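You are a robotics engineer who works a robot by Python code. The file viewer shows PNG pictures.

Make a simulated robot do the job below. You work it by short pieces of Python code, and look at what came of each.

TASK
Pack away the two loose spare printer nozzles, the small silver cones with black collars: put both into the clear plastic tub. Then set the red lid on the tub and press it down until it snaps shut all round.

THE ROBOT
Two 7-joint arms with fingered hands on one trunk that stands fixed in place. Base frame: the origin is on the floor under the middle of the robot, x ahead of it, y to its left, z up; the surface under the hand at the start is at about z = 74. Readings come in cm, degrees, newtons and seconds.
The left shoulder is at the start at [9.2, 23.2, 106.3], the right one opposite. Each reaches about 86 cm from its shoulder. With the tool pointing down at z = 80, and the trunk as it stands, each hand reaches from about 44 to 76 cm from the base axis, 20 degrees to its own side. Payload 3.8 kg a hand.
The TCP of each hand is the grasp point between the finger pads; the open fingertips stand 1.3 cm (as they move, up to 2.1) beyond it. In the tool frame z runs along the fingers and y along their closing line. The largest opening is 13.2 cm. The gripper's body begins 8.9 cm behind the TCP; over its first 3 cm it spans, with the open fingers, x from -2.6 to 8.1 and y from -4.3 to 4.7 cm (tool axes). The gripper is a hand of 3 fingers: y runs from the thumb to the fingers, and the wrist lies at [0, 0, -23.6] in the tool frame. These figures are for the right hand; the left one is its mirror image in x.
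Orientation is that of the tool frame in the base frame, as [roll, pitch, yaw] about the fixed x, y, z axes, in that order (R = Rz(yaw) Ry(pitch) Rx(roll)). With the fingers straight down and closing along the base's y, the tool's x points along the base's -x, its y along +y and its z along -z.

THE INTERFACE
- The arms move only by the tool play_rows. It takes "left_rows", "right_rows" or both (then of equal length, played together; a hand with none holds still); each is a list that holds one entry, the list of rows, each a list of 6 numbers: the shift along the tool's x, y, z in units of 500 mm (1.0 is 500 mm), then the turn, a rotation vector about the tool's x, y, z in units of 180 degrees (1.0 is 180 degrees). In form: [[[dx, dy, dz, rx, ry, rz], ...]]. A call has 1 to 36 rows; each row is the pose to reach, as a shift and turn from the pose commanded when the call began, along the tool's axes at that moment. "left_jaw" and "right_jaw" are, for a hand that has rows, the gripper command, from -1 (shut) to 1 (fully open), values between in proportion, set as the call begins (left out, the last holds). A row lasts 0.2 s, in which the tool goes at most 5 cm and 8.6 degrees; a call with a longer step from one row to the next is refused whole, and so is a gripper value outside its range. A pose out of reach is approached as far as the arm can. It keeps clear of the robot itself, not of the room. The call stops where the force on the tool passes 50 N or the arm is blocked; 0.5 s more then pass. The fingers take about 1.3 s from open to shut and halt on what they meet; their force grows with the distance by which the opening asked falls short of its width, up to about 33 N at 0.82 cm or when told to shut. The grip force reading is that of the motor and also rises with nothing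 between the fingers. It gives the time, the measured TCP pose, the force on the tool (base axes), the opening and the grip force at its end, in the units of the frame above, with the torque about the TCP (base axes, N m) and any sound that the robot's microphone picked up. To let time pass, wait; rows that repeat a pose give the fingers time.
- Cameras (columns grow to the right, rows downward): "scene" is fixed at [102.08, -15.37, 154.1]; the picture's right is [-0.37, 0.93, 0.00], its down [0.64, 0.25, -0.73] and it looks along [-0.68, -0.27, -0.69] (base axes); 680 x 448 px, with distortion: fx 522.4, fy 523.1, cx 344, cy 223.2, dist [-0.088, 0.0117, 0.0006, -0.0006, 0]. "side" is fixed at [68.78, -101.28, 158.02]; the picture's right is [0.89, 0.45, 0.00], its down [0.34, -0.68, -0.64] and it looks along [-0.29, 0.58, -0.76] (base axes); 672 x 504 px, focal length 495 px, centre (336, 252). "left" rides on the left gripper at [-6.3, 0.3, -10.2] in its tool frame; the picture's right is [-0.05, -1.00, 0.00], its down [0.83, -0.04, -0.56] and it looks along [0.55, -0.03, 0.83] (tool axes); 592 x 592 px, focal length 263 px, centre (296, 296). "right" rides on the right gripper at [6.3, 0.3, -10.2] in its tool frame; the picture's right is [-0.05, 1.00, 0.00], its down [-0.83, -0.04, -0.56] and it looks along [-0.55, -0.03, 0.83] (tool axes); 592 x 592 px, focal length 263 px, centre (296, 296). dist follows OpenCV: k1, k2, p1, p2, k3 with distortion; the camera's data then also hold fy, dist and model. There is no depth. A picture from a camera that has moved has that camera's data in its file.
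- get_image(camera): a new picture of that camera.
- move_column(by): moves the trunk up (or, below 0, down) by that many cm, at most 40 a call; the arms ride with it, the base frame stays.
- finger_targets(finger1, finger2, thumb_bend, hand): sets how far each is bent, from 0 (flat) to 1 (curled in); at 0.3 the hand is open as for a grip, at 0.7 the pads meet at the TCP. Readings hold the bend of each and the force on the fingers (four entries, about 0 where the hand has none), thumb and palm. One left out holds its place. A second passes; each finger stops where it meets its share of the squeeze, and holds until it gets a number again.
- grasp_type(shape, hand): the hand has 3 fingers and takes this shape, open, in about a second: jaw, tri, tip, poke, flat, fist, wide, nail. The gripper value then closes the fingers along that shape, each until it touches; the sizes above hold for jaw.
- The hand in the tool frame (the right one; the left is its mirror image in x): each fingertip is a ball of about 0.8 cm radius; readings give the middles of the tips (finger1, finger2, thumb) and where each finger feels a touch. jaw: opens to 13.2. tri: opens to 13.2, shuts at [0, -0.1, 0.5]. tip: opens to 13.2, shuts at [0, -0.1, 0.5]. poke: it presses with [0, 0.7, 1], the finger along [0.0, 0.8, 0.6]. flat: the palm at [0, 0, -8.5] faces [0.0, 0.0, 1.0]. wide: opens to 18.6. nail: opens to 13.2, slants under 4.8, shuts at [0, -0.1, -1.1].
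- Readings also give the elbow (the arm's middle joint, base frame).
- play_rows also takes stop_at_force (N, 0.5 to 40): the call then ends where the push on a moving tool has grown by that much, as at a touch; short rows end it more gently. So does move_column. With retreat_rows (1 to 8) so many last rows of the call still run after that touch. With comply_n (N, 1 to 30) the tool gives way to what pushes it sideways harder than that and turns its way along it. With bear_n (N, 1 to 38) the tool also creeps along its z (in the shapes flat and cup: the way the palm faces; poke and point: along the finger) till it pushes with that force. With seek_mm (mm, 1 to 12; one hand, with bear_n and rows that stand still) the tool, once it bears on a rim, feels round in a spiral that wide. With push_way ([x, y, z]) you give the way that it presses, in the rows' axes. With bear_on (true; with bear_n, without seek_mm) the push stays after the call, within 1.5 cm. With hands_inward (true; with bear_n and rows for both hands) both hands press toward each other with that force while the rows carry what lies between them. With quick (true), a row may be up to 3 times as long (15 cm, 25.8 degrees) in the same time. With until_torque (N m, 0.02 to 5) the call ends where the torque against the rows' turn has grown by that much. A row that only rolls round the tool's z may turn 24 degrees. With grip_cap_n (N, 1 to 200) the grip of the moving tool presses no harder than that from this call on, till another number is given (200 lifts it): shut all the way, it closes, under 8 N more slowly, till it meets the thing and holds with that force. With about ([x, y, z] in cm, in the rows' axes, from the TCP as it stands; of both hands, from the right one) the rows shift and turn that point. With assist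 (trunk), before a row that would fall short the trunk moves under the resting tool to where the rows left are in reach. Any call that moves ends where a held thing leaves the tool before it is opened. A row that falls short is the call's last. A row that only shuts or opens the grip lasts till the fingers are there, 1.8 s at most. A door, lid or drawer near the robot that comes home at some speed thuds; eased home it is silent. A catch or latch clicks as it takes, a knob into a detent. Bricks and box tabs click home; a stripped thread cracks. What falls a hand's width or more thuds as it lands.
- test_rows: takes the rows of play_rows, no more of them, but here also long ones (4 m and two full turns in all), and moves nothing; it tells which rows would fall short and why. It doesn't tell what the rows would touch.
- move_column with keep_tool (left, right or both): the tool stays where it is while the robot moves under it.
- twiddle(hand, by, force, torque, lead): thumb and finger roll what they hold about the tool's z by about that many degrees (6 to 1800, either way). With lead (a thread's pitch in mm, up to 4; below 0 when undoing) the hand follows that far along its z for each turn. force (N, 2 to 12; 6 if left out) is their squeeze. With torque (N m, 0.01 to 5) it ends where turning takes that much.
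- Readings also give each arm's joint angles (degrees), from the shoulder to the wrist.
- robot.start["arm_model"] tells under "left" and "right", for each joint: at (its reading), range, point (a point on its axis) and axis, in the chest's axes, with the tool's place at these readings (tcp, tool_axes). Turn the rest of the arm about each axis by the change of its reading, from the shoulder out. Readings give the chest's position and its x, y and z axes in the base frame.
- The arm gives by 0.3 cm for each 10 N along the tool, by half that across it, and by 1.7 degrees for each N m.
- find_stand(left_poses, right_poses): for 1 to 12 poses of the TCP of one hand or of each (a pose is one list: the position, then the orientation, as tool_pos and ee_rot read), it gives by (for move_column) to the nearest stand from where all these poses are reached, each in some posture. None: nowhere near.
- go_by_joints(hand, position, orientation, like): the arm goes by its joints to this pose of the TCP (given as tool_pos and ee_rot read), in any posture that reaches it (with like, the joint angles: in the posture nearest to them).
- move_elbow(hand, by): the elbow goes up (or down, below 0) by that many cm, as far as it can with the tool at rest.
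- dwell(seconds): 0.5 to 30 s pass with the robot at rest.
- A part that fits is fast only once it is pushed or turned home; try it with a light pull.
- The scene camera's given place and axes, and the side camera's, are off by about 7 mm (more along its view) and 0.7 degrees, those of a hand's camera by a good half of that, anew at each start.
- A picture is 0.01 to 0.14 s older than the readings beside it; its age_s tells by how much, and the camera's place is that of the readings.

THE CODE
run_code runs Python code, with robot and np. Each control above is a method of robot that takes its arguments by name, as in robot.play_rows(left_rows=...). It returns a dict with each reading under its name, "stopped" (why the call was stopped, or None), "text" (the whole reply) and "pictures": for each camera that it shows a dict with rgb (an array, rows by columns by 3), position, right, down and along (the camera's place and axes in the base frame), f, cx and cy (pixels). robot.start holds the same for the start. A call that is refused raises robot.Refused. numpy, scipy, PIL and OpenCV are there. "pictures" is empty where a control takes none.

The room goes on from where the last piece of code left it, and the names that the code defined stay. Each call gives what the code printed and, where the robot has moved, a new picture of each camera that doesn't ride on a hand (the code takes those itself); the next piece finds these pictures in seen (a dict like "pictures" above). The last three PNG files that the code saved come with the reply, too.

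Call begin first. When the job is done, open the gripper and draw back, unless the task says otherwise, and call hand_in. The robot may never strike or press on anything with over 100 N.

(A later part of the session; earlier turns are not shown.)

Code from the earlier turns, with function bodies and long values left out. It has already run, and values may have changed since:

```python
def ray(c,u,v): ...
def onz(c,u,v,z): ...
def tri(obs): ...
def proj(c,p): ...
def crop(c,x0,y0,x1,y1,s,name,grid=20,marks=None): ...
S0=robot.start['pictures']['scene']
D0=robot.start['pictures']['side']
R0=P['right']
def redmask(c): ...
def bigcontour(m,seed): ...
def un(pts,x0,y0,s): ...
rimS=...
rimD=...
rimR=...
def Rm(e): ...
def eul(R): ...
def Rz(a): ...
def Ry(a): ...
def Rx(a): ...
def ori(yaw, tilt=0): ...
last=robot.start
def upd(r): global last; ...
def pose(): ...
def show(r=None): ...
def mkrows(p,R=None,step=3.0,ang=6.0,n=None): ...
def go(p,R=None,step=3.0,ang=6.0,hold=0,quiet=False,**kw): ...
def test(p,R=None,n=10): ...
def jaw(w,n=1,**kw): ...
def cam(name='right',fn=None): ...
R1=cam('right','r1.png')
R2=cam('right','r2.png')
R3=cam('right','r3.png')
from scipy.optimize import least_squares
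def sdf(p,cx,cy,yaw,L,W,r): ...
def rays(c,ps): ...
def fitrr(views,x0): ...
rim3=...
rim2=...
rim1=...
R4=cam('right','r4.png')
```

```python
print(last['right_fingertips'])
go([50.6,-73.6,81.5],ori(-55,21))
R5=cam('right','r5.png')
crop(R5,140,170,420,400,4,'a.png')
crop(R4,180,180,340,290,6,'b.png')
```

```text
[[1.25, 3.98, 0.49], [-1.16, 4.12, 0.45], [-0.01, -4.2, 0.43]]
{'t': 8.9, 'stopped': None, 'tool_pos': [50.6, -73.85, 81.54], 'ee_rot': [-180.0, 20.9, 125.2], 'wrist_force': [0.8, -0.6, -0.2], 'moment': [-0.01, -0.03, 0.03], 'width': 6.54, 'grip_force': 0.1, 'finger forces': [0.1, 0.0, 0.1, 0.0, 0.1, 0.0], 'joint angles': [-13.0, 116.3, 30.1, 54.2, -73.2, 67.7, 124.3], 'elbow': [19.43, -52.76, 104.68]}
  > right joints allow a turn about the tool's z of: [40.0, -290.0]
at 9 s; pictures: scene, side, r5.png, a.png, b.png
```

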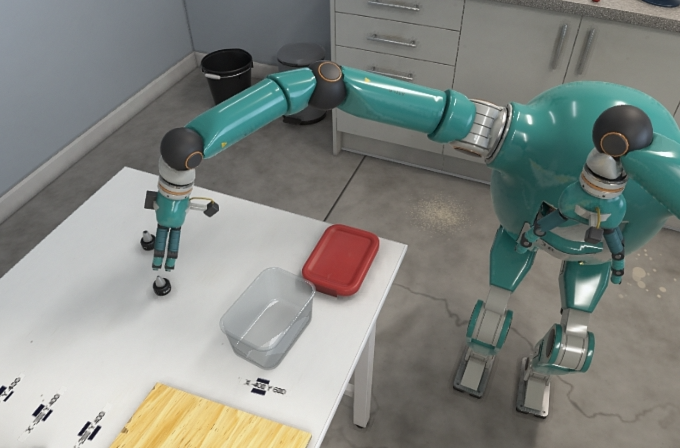

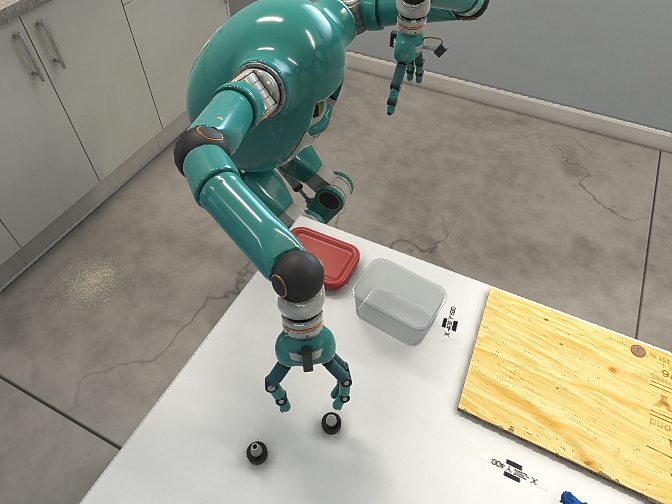

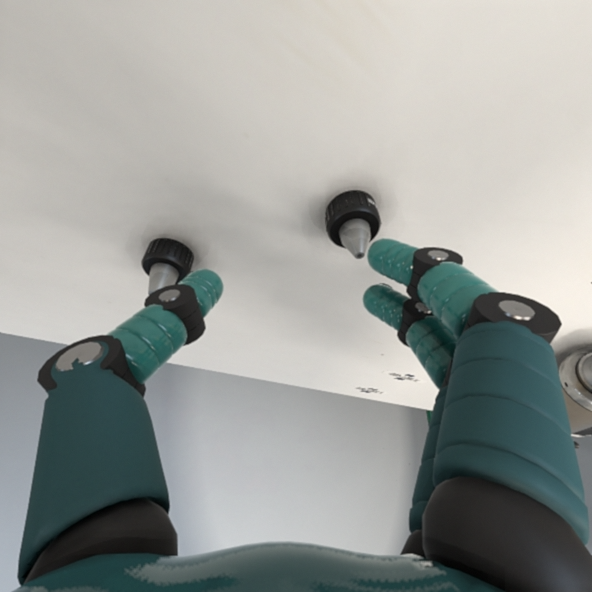

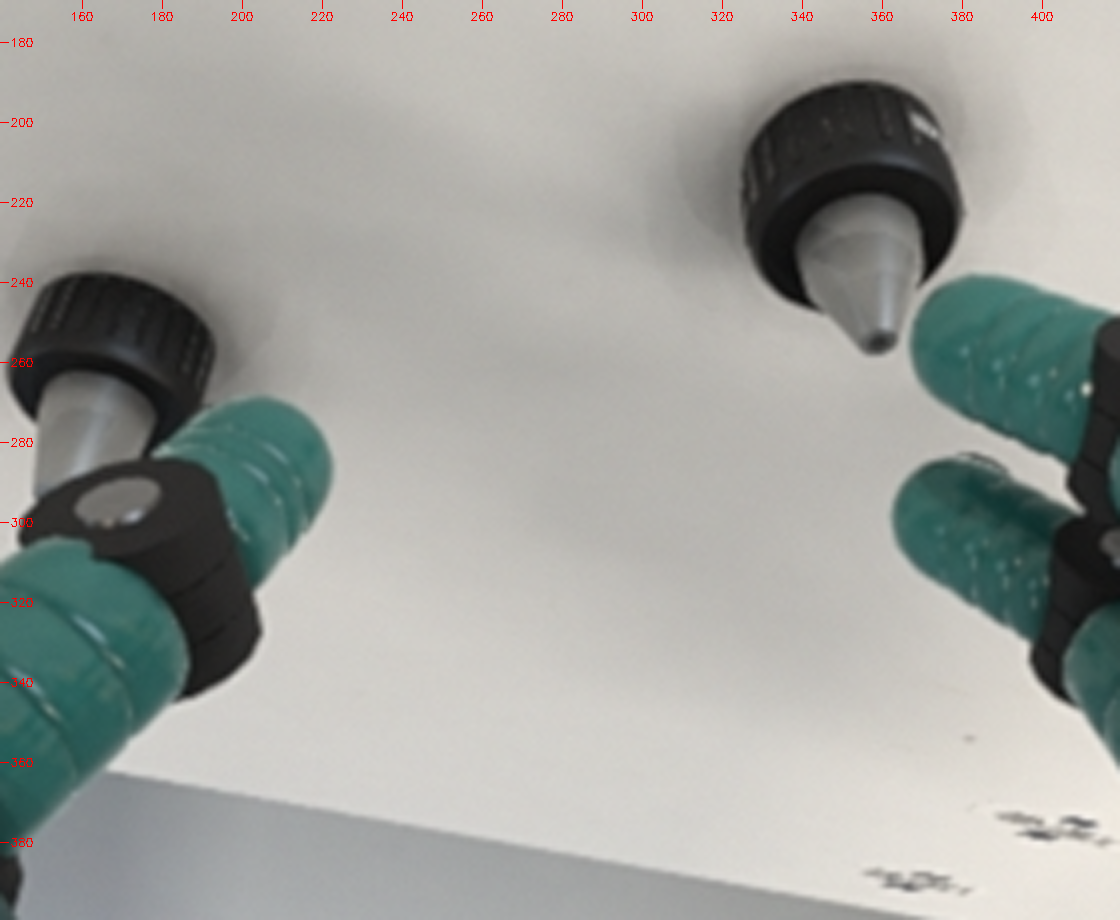

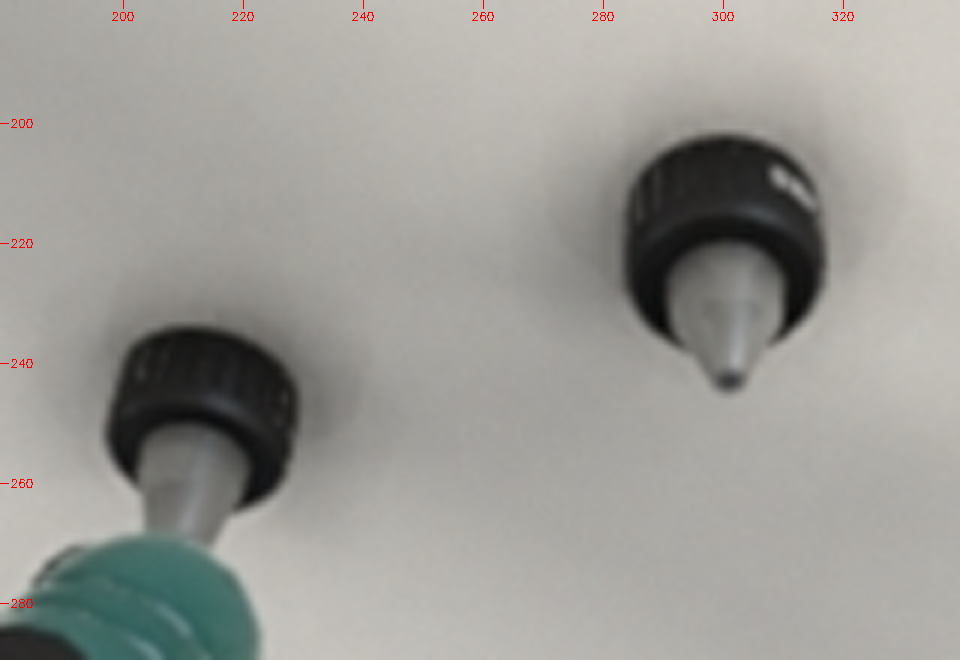

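```python
S5,D5=seen['scene'],seen['side']
upd(robot.dwell(seconds=1.5))
R6=cam('right');S6=cam('scene');D6=cam('side')
crop(R6,300,170,420,290,6,'a.png');crop(S6,120,220,200,310,8,'b.png',10);crop(D6,235,390,355,475,8,'c.png',10)
print('old',tri([(R4,300.7,242.5),(S0,159.5,262.5),(D0,313,416.5)]))
print('old hand only',tri([(R4,300.7,242.5),(R0,163.5,268.5),(R2,45,235),(R3,15,205)]))
```

```text
old (array([ 51.33433442, -74.61544531,  78.39238605]), [0.11, 0.23, 0.21])
old hand only (array([ 51.50447209, -74.84798704,  78.32087424]), [0.08, 0.1, 0.19, 0.07])
at 10 s; pictures: scene, side, a.png, b.png, c.png
```

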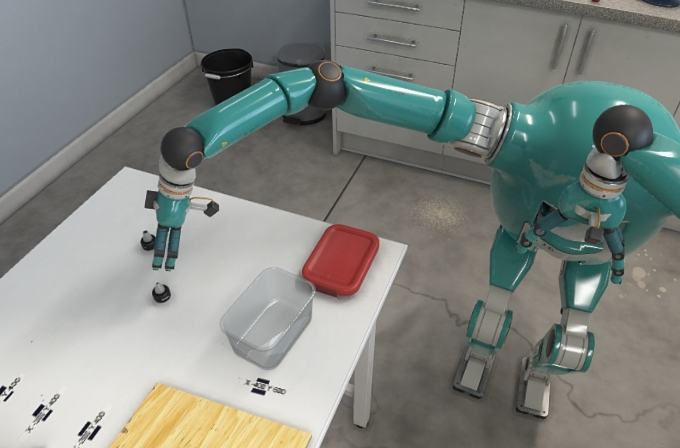

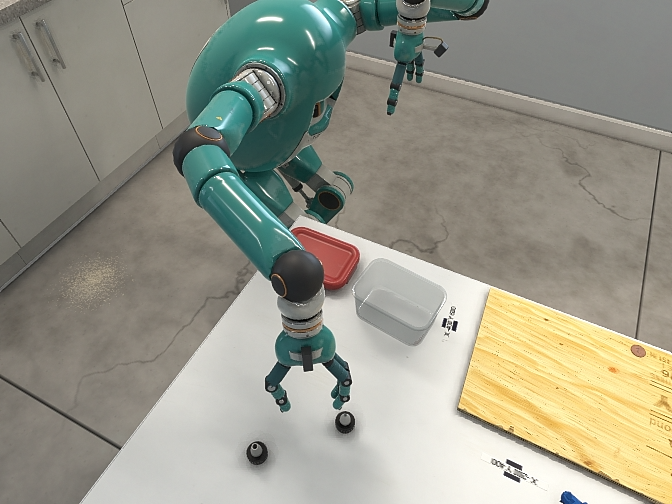

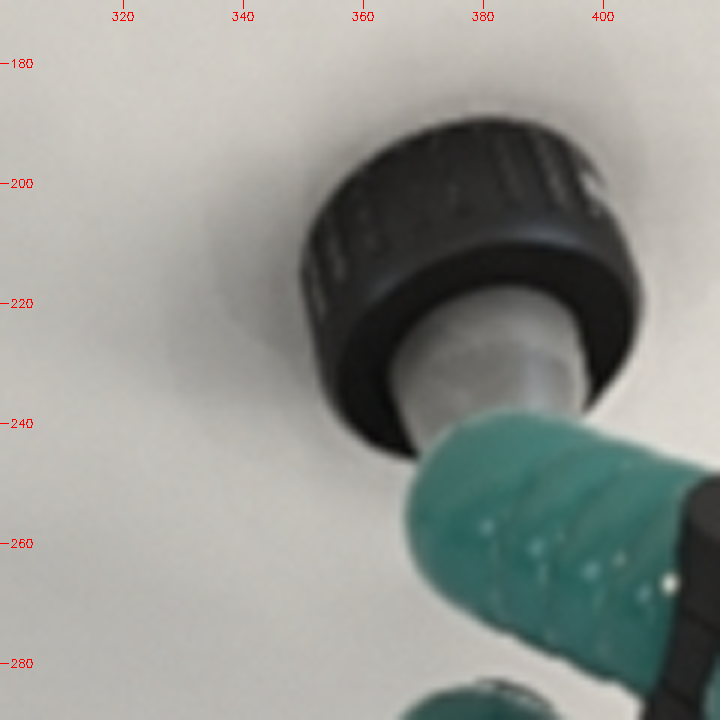

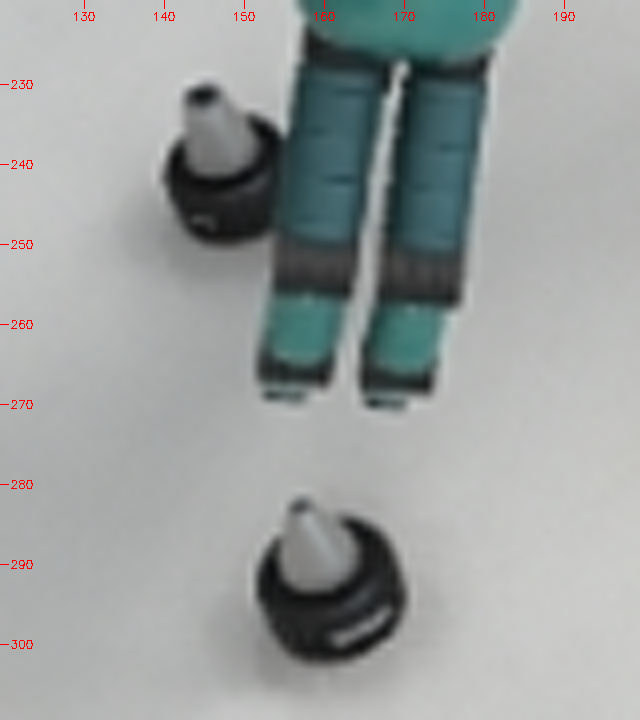

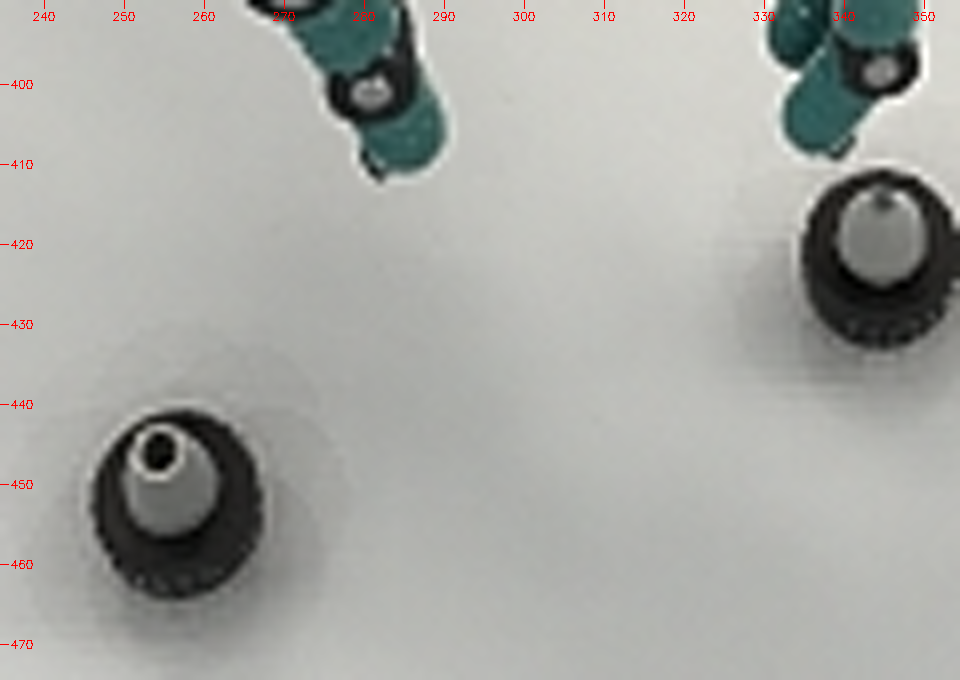

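```python
upd(robot.dwell(seconds=2))
R7=cam('right');S7=cam('scene');D7=cam('side')
def dark(c,box,th=70):
    x0,y0,x1,y1=box;g=c['rgb'][y0:y1,x0:x1].max(2);ys,xs=np.nonzero(g<th);return xs.min()+x0,xs.max()+x0,ys.min()+y0,ys.max()+y0
print(dark(S6,(140,275,200,320)),dark(S7,(140,275,200,320)))
print(dark(D6,(320,410,400,450)),dark(D7,(320,410,400,450)))
print(tri([(S7,157.2,283),(D7,345,414.5)]),tri([(S0,159.5,262.5),(D0,313,416.5)]))
print(tri([(S7,144.8,231.5),(D7,254.3,446)]))
```

```text
(np.int64(152), np.int64(169), np.int64(285), np.int64(302)) (np.int64(152), np.int64(169), np.int64(285), np.int64(302))
(np.int64(335), np.int64(354), np.int64(411), np.int64(433)) (np.int64(335), np.int64(354), np.int64(411), np.int64(433))
(array([ 55.83126678, -71.86727636,  78.17952846]), [0.19, 0.19]) (array([ 51.30535786, -74.57109159,  78.27139543]), [0.2, 0.2])
(array([ 45.18712997, -82.89055902,  78.21240946]), [0.14, 0.14])
at 12 s; pictures: scene, side
```

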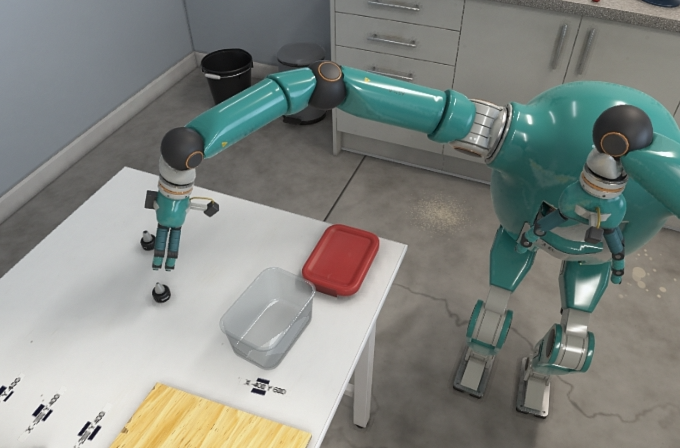

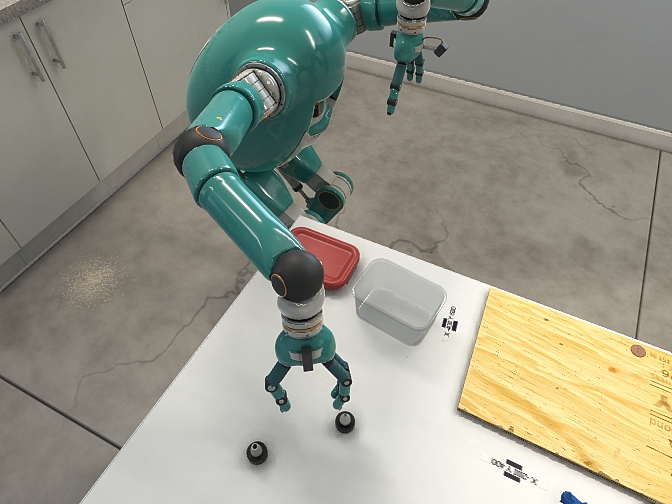

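```python
N2=np.array([56.0,-72.1])
for t in (12,15,18,21):
    print(t);test([*N2,75.5],ori(-50,t))
go([55.6,-71.7,81.5],ori(-50,20))
R8=cam('right','r8.png')
crop(R8,220,160,380,290,6,'a.png',10)
```

```text
12
right hand would fall short: row 9, 10 (row 9: the arm is stretched; short by 0.8 cm and 1.0 degrees; another posture of the arm reaches the last pose; with assist the robot looks for a place from which the rows are in reach)
right fingertips at the last pose, as now bent (base frame): [[58.5, -68.6, 74.7], [60.0, -70.4, 75.2], [52.9, -74.8, 75.1]]
15
every row is in reach
right fingertips at the last pose, as now bent (base frame): [[58.6, -68.6, 74.7], [60.0, -70.4, 75.3], [52.9, -74.8, 75.1]]
18
every row is in reach
right fingertips at the last pose, as now bent (base frame): [[58.6, -68.7, 74.6], [60.0, -70.4, 75.4], [52.9, -74.9, 75.1]]
21
every row is in reach
right fingertips at the last pose, as now bent (base frame): [[58.6, -68.7, 74.6], [60.0, -70.4, 75.4], [53.0, -74.9, 75.1]]
{'t': 13.2, 'stopped': None, 'tool_pos': [55.66, -71.42, 81.49], 'ee_rot': [-179.7, 20.2, 130.2], 'wrist_force': [0.6, -0.1, 0.5], 'moment': [0.0, -0.01, 0.0], 'width': 6.54, 'grip_force': 0.1, 'finger forces': [0.0, 0.1, 0.0, 0.0, 0.0, 0.0], 'joint angles': [-30.1, 129.2, 31.8, 40.8, -52.9, 64.2, 113.8], 'elbow': [25.43, -49.15, 105.6]}
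  > right joints allow a turn about the tool's z of: [60.0, -280.0]
at 13 s; pictures: scene, side, r8.png, a.png
```

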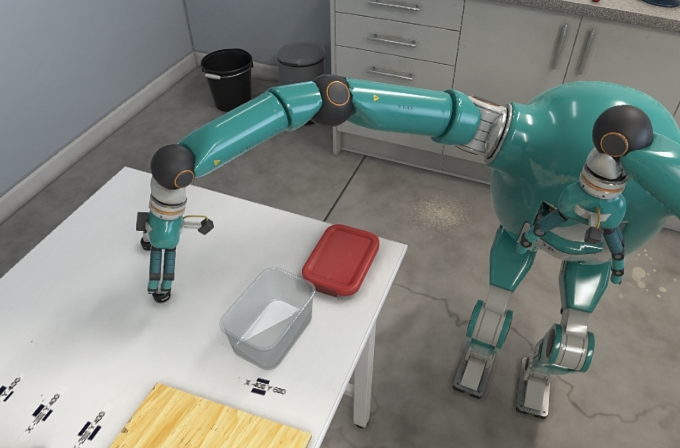

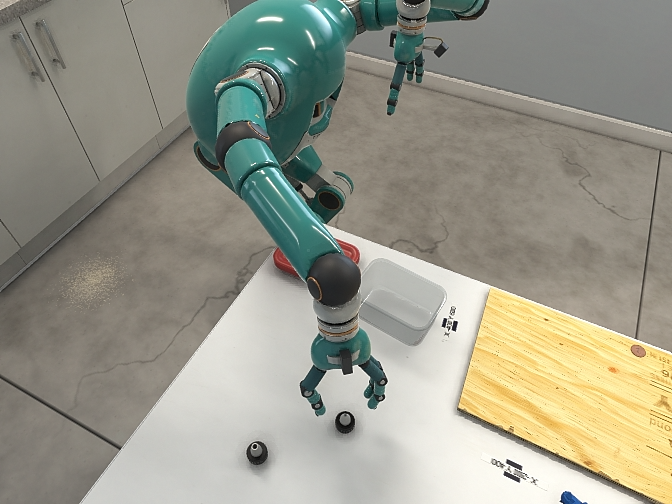

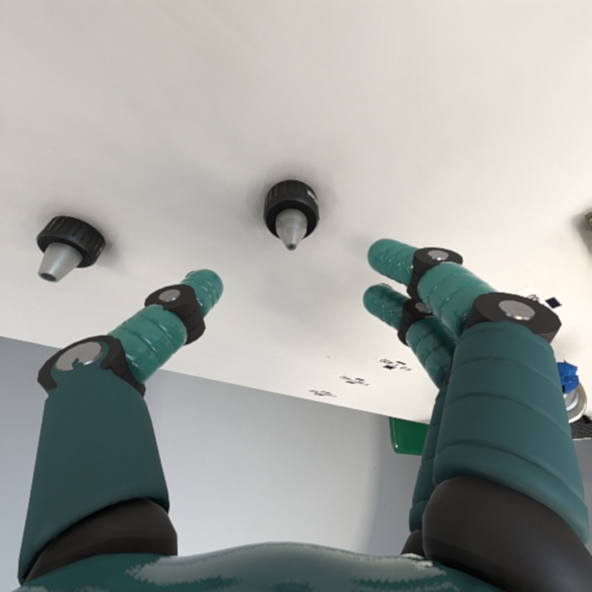

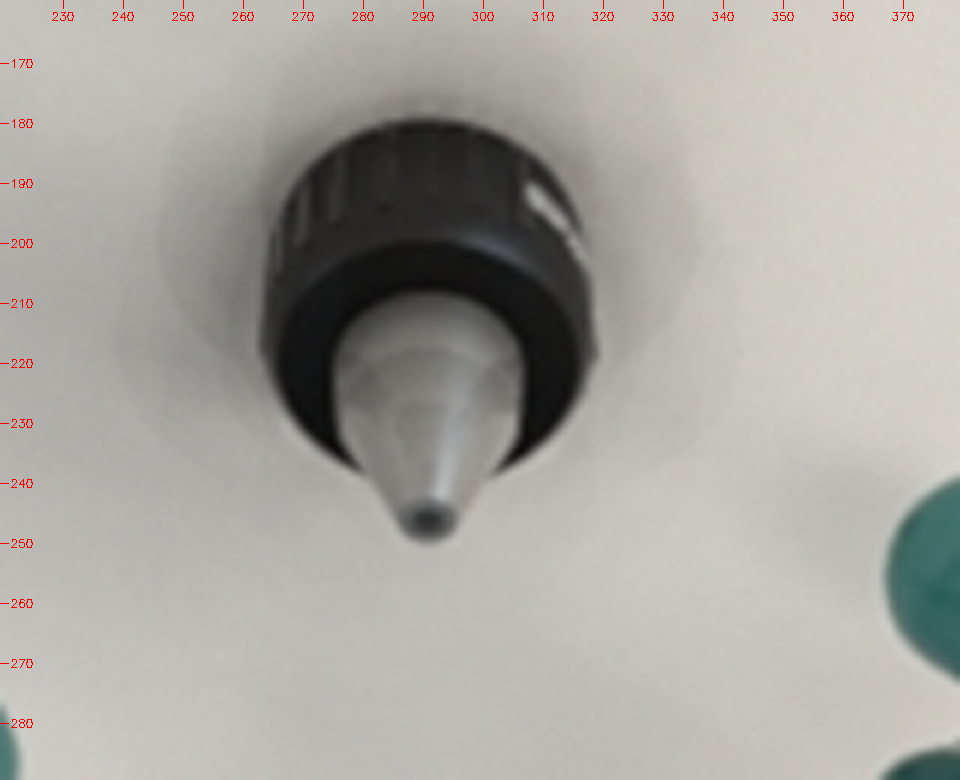

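```python
tip=onz(R8,290.8,246.3,78.3);print(tip)
print('near bottom',onz(R8,290.5,179,74.0))
for z in (75.5,75.8,76.1): print(z,onz(R8,290.5,197,z),onz(R8,263,217,z),onz(R8,318.5,217,z))
print('N1',onz(R8,47.5,277,78.3))
p,R=pose()
mk=[proj(R8,p+R@np.array(t)) for t in last['right_fingertips']];print(mk)
crop(R8,140,210,470,350,4,'a.png',10,mk)
```

```text
[ 55.92428418 -72.22445674  78.3       ]
near bottom [ 55.08662196 -71.09585259  74.        ]
75.5 [ 55.21672378 -71.27725185  75.5       ] [ 54.67142088 -73.40137902  75.5       ] [ 57.42213075 -71.36466572  75.5       ]
75.8 [ 55.09978343 -71.11772915  75.8       ] [ 54.56663438 -73.19451321  75.8       ] [ 57.25603571 -71.20319472  75.8       ]
76.1 [ 54.98284308 -70.95820645  76.1       ] [ 54.46184789 -72.98764741  76.1       ] [ 57.08994067 -71.04172371  76.1       ]
N1 [ 45.35968607 -83.18252151  78.3       ]
[array([386.2752184 , 247.73183289]), array([382.68064868, 294.0995654 ]), array([207.70363809, 282.08040891])]
at 13 s; pictures: a.png
```

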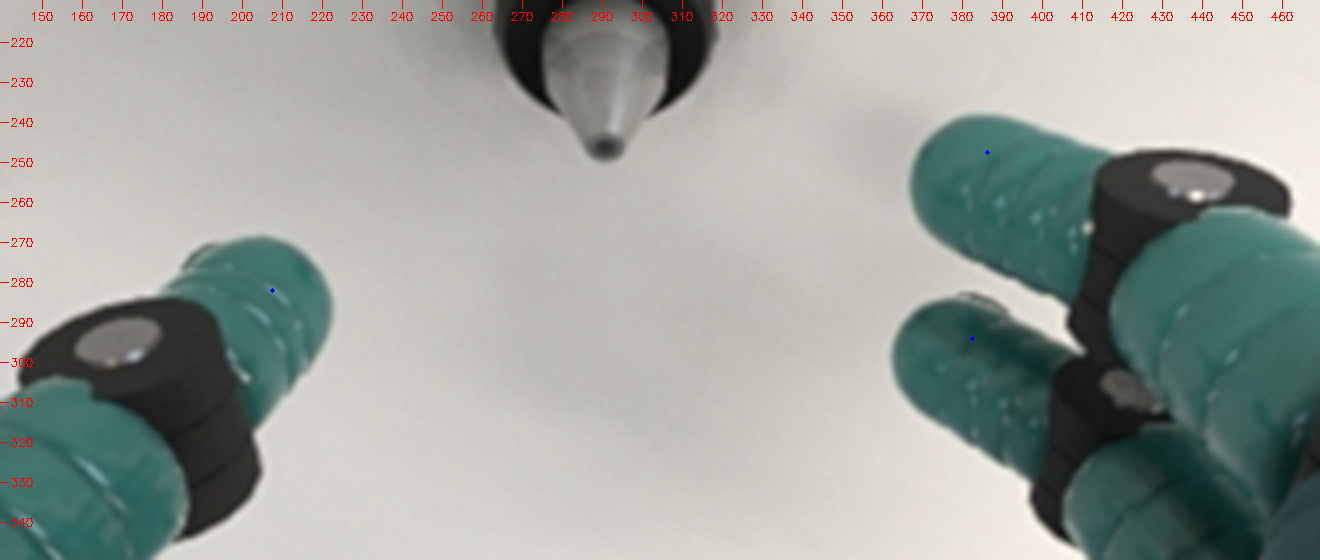

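```python
N2=np.array([55.85,-72.0]);Rg=ori(-50,17)
pg=np.array([*N2,75.3])-0.46*Rg[:,2]
go(pg+[0,0,2.0],Rg,step=1.5)
go(pg,Rg,step=0.4,stop_at_force=3)
R9=cam('right','r9.png')
```

```text
{'t': 14.3, 'stopped': None, 'tool_pos': [55.62, -72.08, 77.68], 'ee_rot': [179.5, 17.2, 129.7], 'wrist_force': [0.8, -0.1, 0.1], 'moment': [0.03, 0.01, -0.01], 'width': 6.54, 'grip_force': 0.0, 'finger forces': [0.0, 0.0, 0.1, 0.0, 0.0, 0.0], 'joint angles': [-47.4, 134.1, 36.9, 28.1, -39.0, 65.4, 105.5], 'elbow': [27.93, -48.06, 101.95]}
  > right joints allow a turn about the tool's z of: [70.0, -280.0]
{'t': 15.6, 'stopped': None, 'tool_pos': [55.89, -71.88, 75.83], 'ee_rot': [-179.8, 16.8, 129.8], 'wrist_force': [-0.2, -0.7, 0.6], 'moment': [-0.01, -0.01, 0.05], 'width': 6.54, 'grip_force': 0.0, 'finger forces': [0.1, 0.0, 0.0, 0.0, 0.1, 0.0], 'joint angles': [-49.6, 134.7, 36.8, 29.1, -38.0, 63.4, 106.2], 'elbow': [28.47, -48.07, 101.34]}
  > right joints allow a turn about the tool's z of: [70.0, -280.0]
at 16 s; pictures: scene, side, r9.png
```

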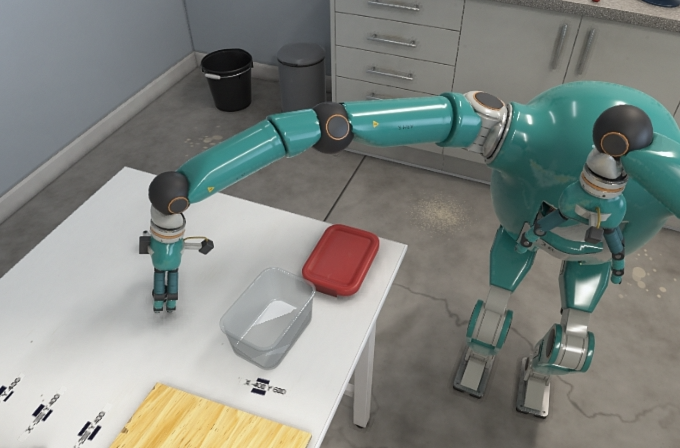

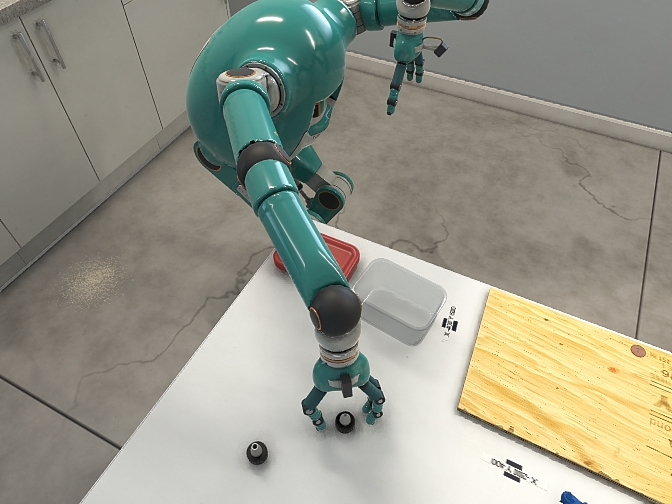

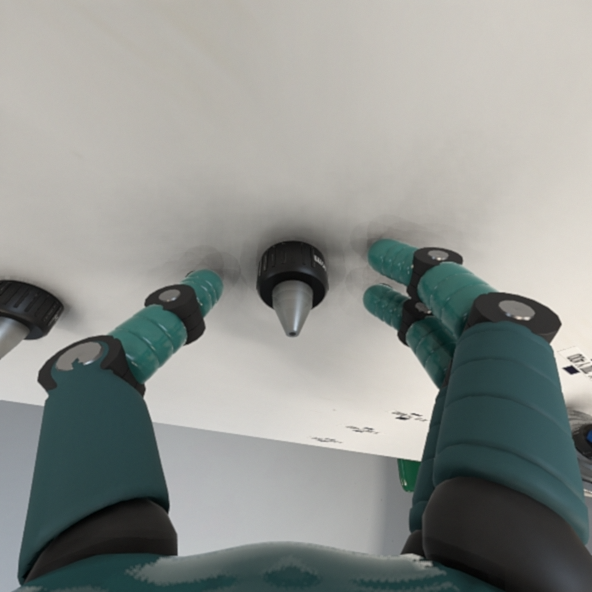

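```python
go(pg+[0,0,-0.8],Rg,step=0.15,stop_at_force=2.5)
p,R=pose();print([np.round(p+R@np.array(t),2) for t in last['right_fingertips']])
```

```text
{'t': 16.7, 'stopped': "stopped in row 3 (right hand): the force on the tool changed by as much as was asked; the commanded pose now lies on the row's line, as far along as the tool got", 'tool_pos': [55.91, -71.86, 75.84], 'ee_rot': [-179.9, 16.8, 129.8], 'wrist_force': [0.7, 0.3, 1.5], 'moment': [0.08, -0.05, 0.01], 'width': 6.6, 'grip_force': 0.1, 'finger forces': [1.8, 0.0, 0.0, 0.0, 0.0, 0.0], 'joint angles': [-49.7, 134.8, 36.8, 29.0, -37.7, 63.4, 106.0], 'elbow': [28.23, -48.18, 101.24]}
  > right joints allow a turn about the tool's z of: [70.0, -280.0]
  > stopped in row 3 (right hand): the force on the tool changed by as much as was asked; the commanded pose now lies on the row's line, as far along as the tool got
[array([ 58.29, -68.5 ,  75.  ]), array([ 59.87, -70.18,  75.74]), array([ 52.77, -74.65,  75.44])]
at 17 s; pictures: scene, side
```

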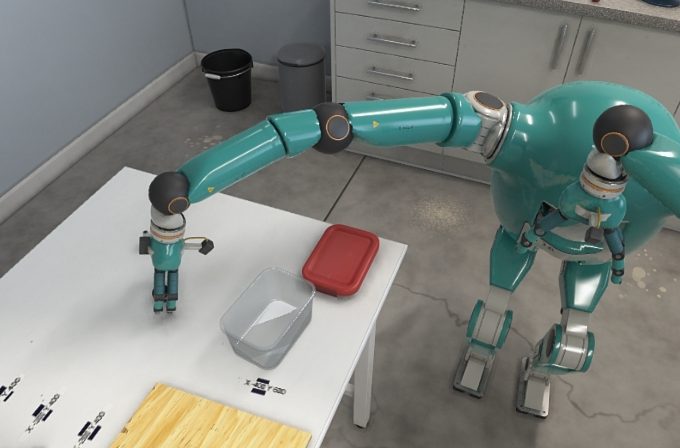

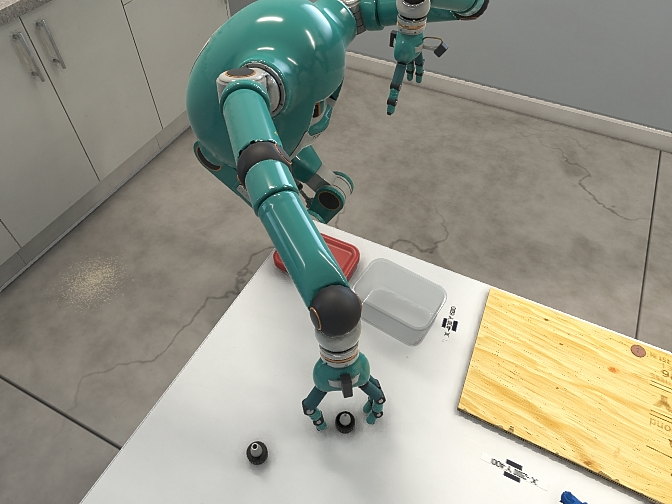

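```python
p,R=pose()
go(p+[0,0,0.15],R,quiet=True)
jaw(0,grip_cap_n=8)
print(last['right_fingertips'])
R10=cam('right','r10.png')
p,R=pose()
go(p+[0,0,3],R,step=0.8)
R11=cam('right','r11.png')
```

```text
{'t': 19.2, 'stopped': None, 'tool_pos': [55.82, -71.84, 76.01], 'ee_rot': [-179.8, 16.8, 129.8], 'wrist_force': [-0.6, -0.5, 0.3], 'moment': [0.0, 0.0, 0.01], 'width': 2.54, 'grip_force': 5.4, 'finger forces': [1.4, 2.2, 0.0, 0.1, 3.8, 0.1], 'joint angles': [-49.3, 134.7, 36.7, 29.2, -38.0, 63.5, 106.2], 'elbow': [28.12, -47.9, 101.49]}
  > right joints allow a turn about the tool's z of: [70.0, -280.0]
[[1.18, 2.06, 0.56], [-1.2, 2.2, 0.46], [0.02, -2.19, 0.5]]
{'t': 20.5, 'stopped': None, 'tool_pos': [55.98, -71.84, 78.8], 'ee_rot': [-179.8, 16.8, 129.8], 'wrist_force': [0.1, -0.2, -0.4], 'moment': [0.05, -0.01, -0.03], 'width': 2.54, 'grip_force': 5.9, 'finger forces': [2.1, 3.4, 0.0, 0.0, 5.6, 0.0], 'joint angles': [-46.6, 135.2, 35.9, 25.9, -38.4, 67.7, 105.0], 'elbow': [28.41, -47.53, 102.18]}
  > right joints allow a turn about the tool's z of: [70.0, -280.0]
at 21 s; pictures: scene, side, r10.png, r11.png
```

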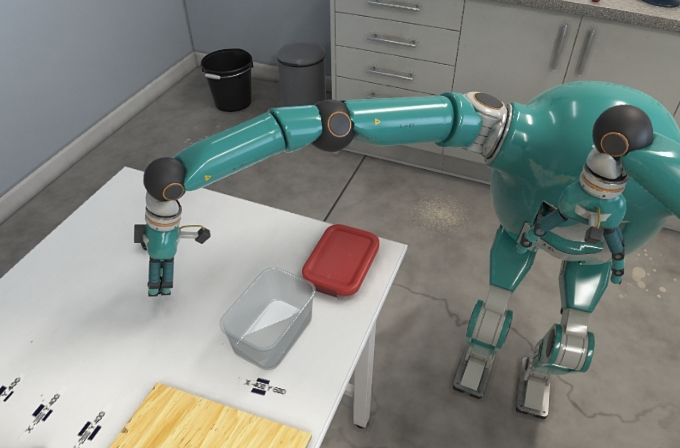

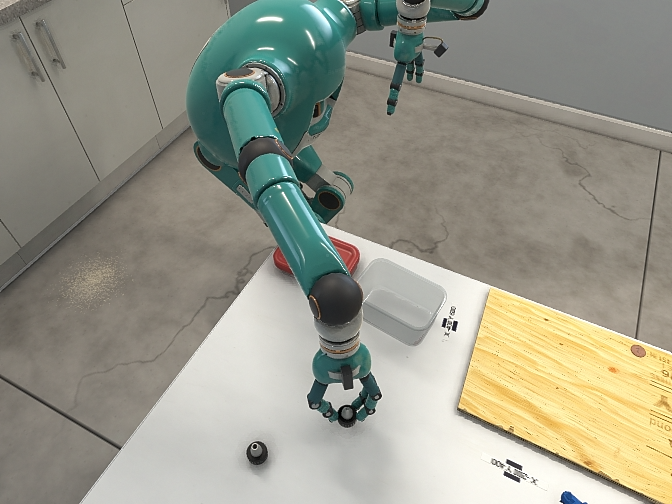

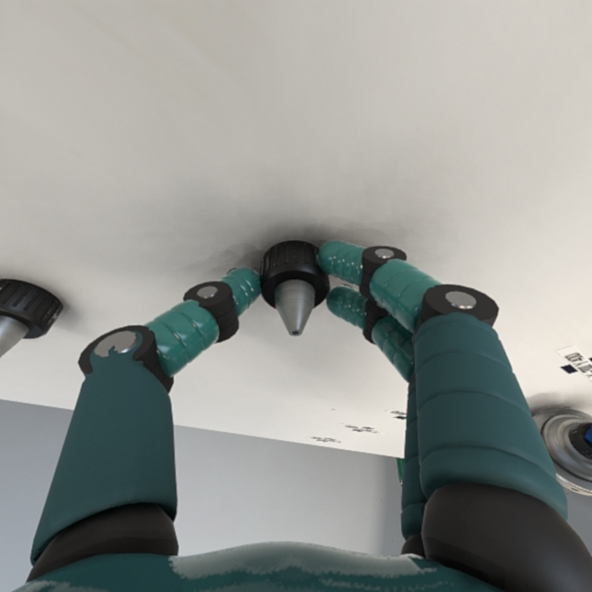

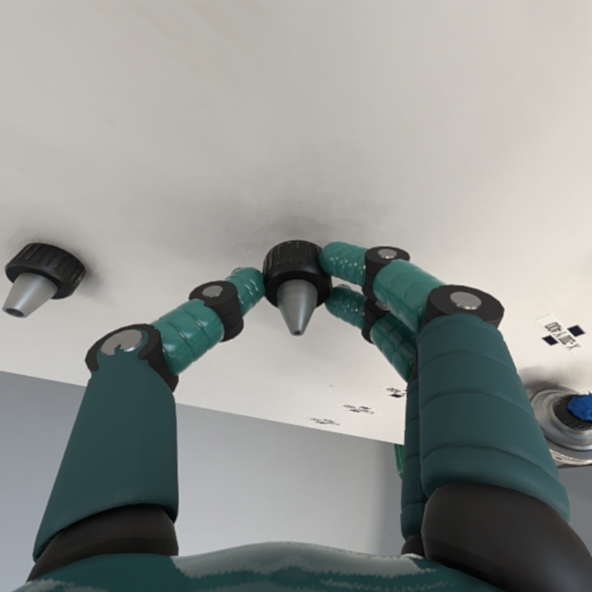

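```python
TC=np.array([55.2,-48.05,0]);TY=-6.8
def tubp(x,y,z): return TC+Rz(TY)@np.array([x,y,z])
go([53,-66,89],ori(-40,17),step=2.5)
go([53,-56,91],ori(20,5),step=2.5)
Rt=ori(90+TY,14)
test(tubp(0.4,1.0,89),Rt);test(tubp(0.4,2.1,76),Rt)
```

```text
{'t': 22.0, 'stopped': None, 'tool_pos': [52.87, -66.19, 89.24], 'ee_rot': [-179.9, 17.2, 140.5], 'wrist_force': [0.8, -0.6, 0.7], 'moment': [0.0, 0.03, 0.0], 'width': 2.55, 'grip_force': 5.9, 'finger forces': [2.2, 3.4, 0.0, 0.0, 5.5, 0.0], 'joint angles': [5.5, 119.9, 24.9, 58.4, -71.8, 80.3, 115.0], 'elbow': [19.47, -51.77, 107.52]}
  > right joints allow a turn about the tool's z of: [60.0, -280.0]
{'t': 24.6, 'stopped': None, 'tool_pos': [52.93, -55.97, 90.85], 'ee_rot': [179.9, 4.9, -160.2], 'wrist_force': [0.7, 0.9, -0.7], 'moment': [0.03, 0.0, 0.0], 'width': 2.55, 'grip_force': 6.1, 'finger forces': [2.1, 3.4, 0.1, 0.1, 5.5, 0.0], 'joint angles': [-5.1, 127.8, 34.5, 55.4, -56.8, 92.3, 59.8], 'elbow': [23.05, -48.83, 109.77]}
  > right joints allow a turn about the tool's z of: [130.0, -230.0]
every row is in reach
right fingertips at the last pose, as now bent (base frame): [[53.7, -47.9, 88.3], [53.7, -45.5, 88.9], [57.9, -47.2, 88.7]]
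every row is in reach
right fingertips at the last pose, as now bent (base frame): [[53.8, -46.7, 75.3], [53.9, -44.4, 75.9], [58.0, -46.1, 75.7]]
at 25 s; pictures: scene, side
```

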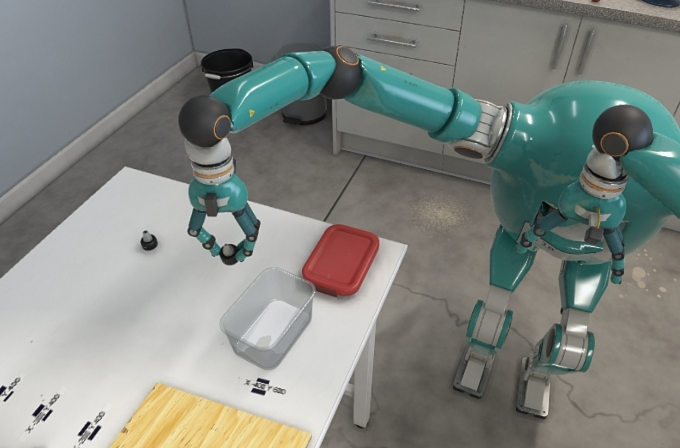

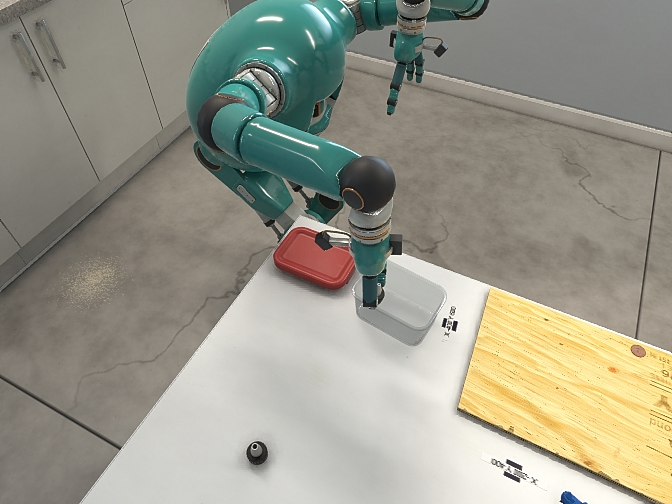

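```python
Rt=ori(90+TY,10)
go(tubp(0.3,0.8,87),Rt,step=2.5)
R12=cam('right','r12.png')
crop(cam('scene'),170,170,370,390,4,'a.png');crop(cam('side'),310,180,490,370,4,'b.png')
```

```text
{'t': 27.3, 'stopped': None, 'tool_pos': [55.71, -47.04, 87.01], 'ee_rot': [179.9, 10.3, -96.5], 'wrist_force': [0.5, 0.4, -0.2], 'moment': [0.0, 0.0, 0.04], 'width': 2.54, 'grip_force': 7.1, 'finger forces': [2.1, 4.1, 0.0, 0.0, 6.2, 0.0], 'joint angles': [-16.6, 132.6, 41.5, 58.8, -45.9, 88.7, 2.8], 'elbow': [25.75, -47.09, 108.91]}
  > right joints allow a turn about the tool's z of: [180.0, -180.0]
at 27 s; pictures: scene, side, r12.png, a.png, b.png
```

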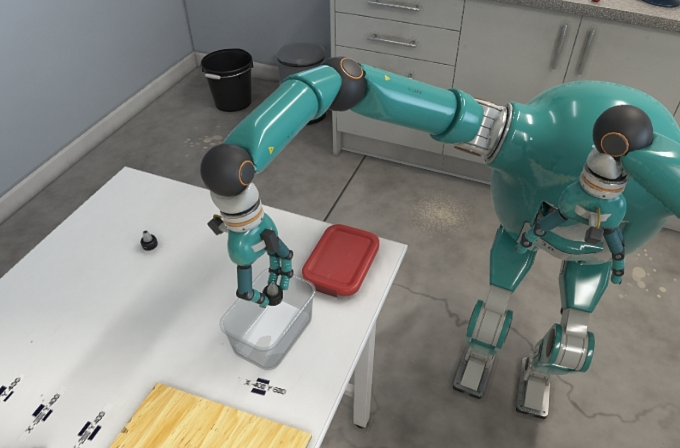

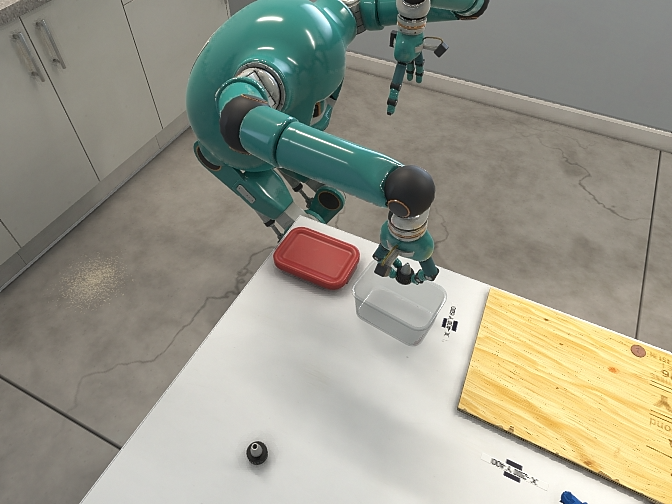

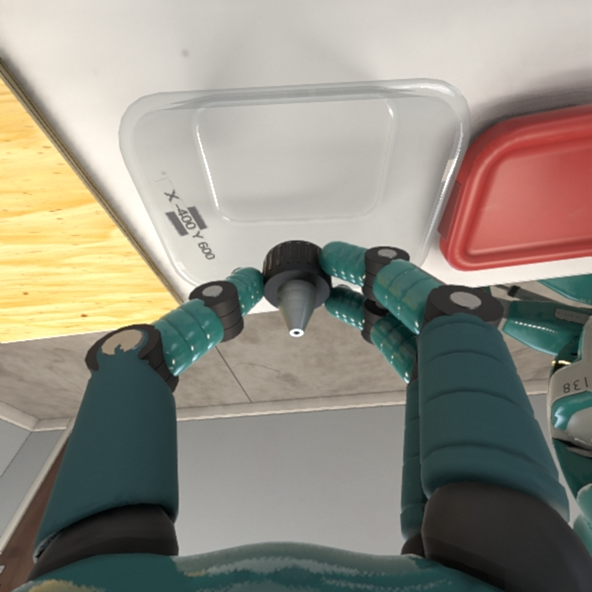

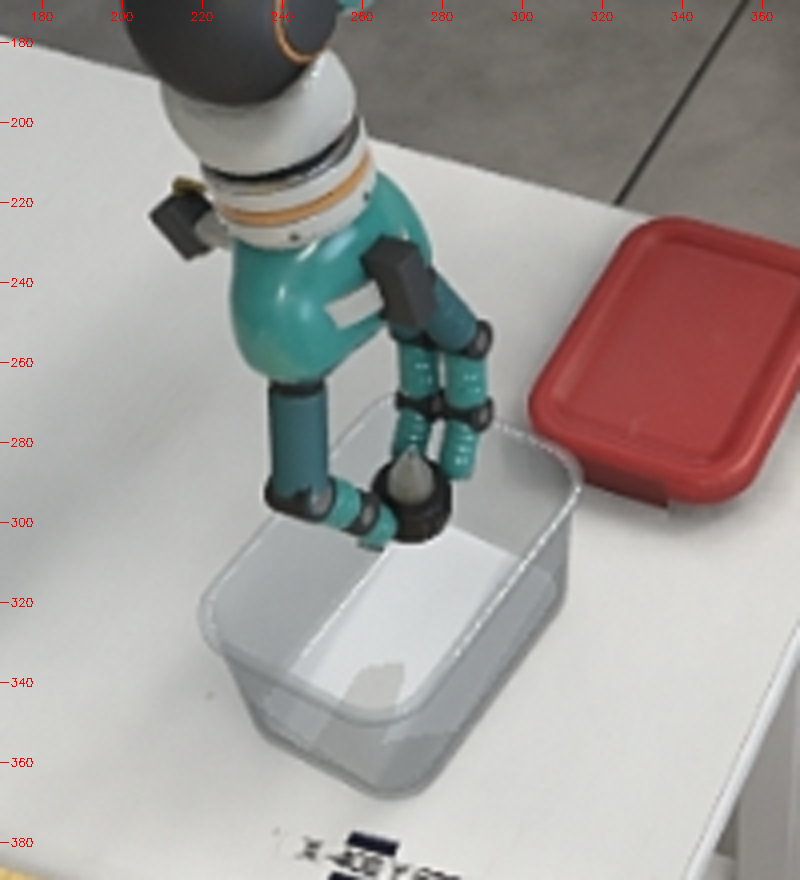

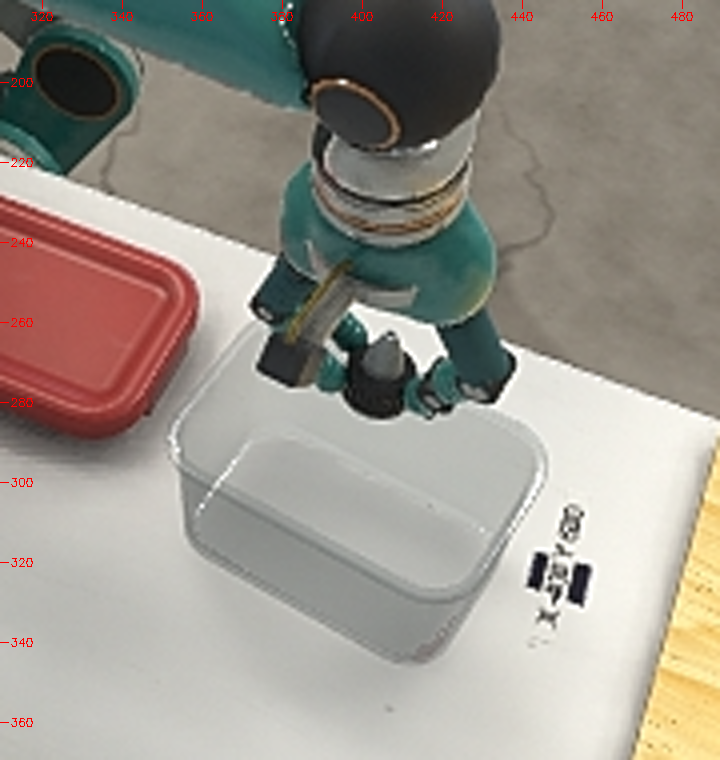

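```python
r=go(tubp(0.3,1.6,79),Rt,step=1.0,stop_at_force=3)
if not r['stopped']:
    r=go(tubp(0.3,1.9,75.8),Rt,step=0.25,stop_at_force=2.5)
R13=cam('right','r13.png')
crop(cam('scene'),170,170,370,390,4,'a.png');crop(cam('side'),310,180,490,370,4,'b.png')
```

```text
{'t': 30.9, 'stopped': None, 'tool_pos': [55.69, -46.69, 79.07], 'ee_rot': [-179.8, 9.6, -96.7], 'wrist_force': [-1.1, 0.7, -0.5], 'moment': [-0.03, 0.0, 0.01], 'width': 2.54, 'grip_force': 8.1, 'finger forces': [2.8, 4.9, 0.1, 0.1, 7.6, 0.0], 'joint angles': [-25.2, 130.5, 42.9, 66.7, -47.3, 76.8, 4.4], 'elbow': [25.7, -47.89, 106.95]}
  > right joints allow a turn about the tool's z of: [180.0, -180.0]
{'t': 34.2, 'stopped': "stopped in row 14 (right hand): the force on the tool changed by as much as was asked; the commanded pose now lies on the row's line, as far along as the tool got", 'tool_pos': [55.69, -46.33, 76.37], 'ee_rot': [-180.0, 9.9, -97.0], 'wrist_force': [-0.5, -0.5, 0.1], 'moment': [0.07, 0.0, -0.04], 'width': 2.55, 'grip_force': 8.5, 'finger forces': [2.8, 5.6, 0.1, 0.0, 8.1, 0.1], 'joint angles': [-28.3, 131.1, 42.2, 68.1, -45.9, 72.5, 4.3], 'elbow': [26.2, -47.86, 106.85]}
  > right joints allow a turn about the tool's z of: [180.0, -180.0]
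  > stopped in row 14 (right hand): the force on the tool changed by as much as was asked; the commanded pose now lies on the row's line, as far along as the tool got
at 34 s; pictures: scene, side, r13.png, a.png, b.png
```

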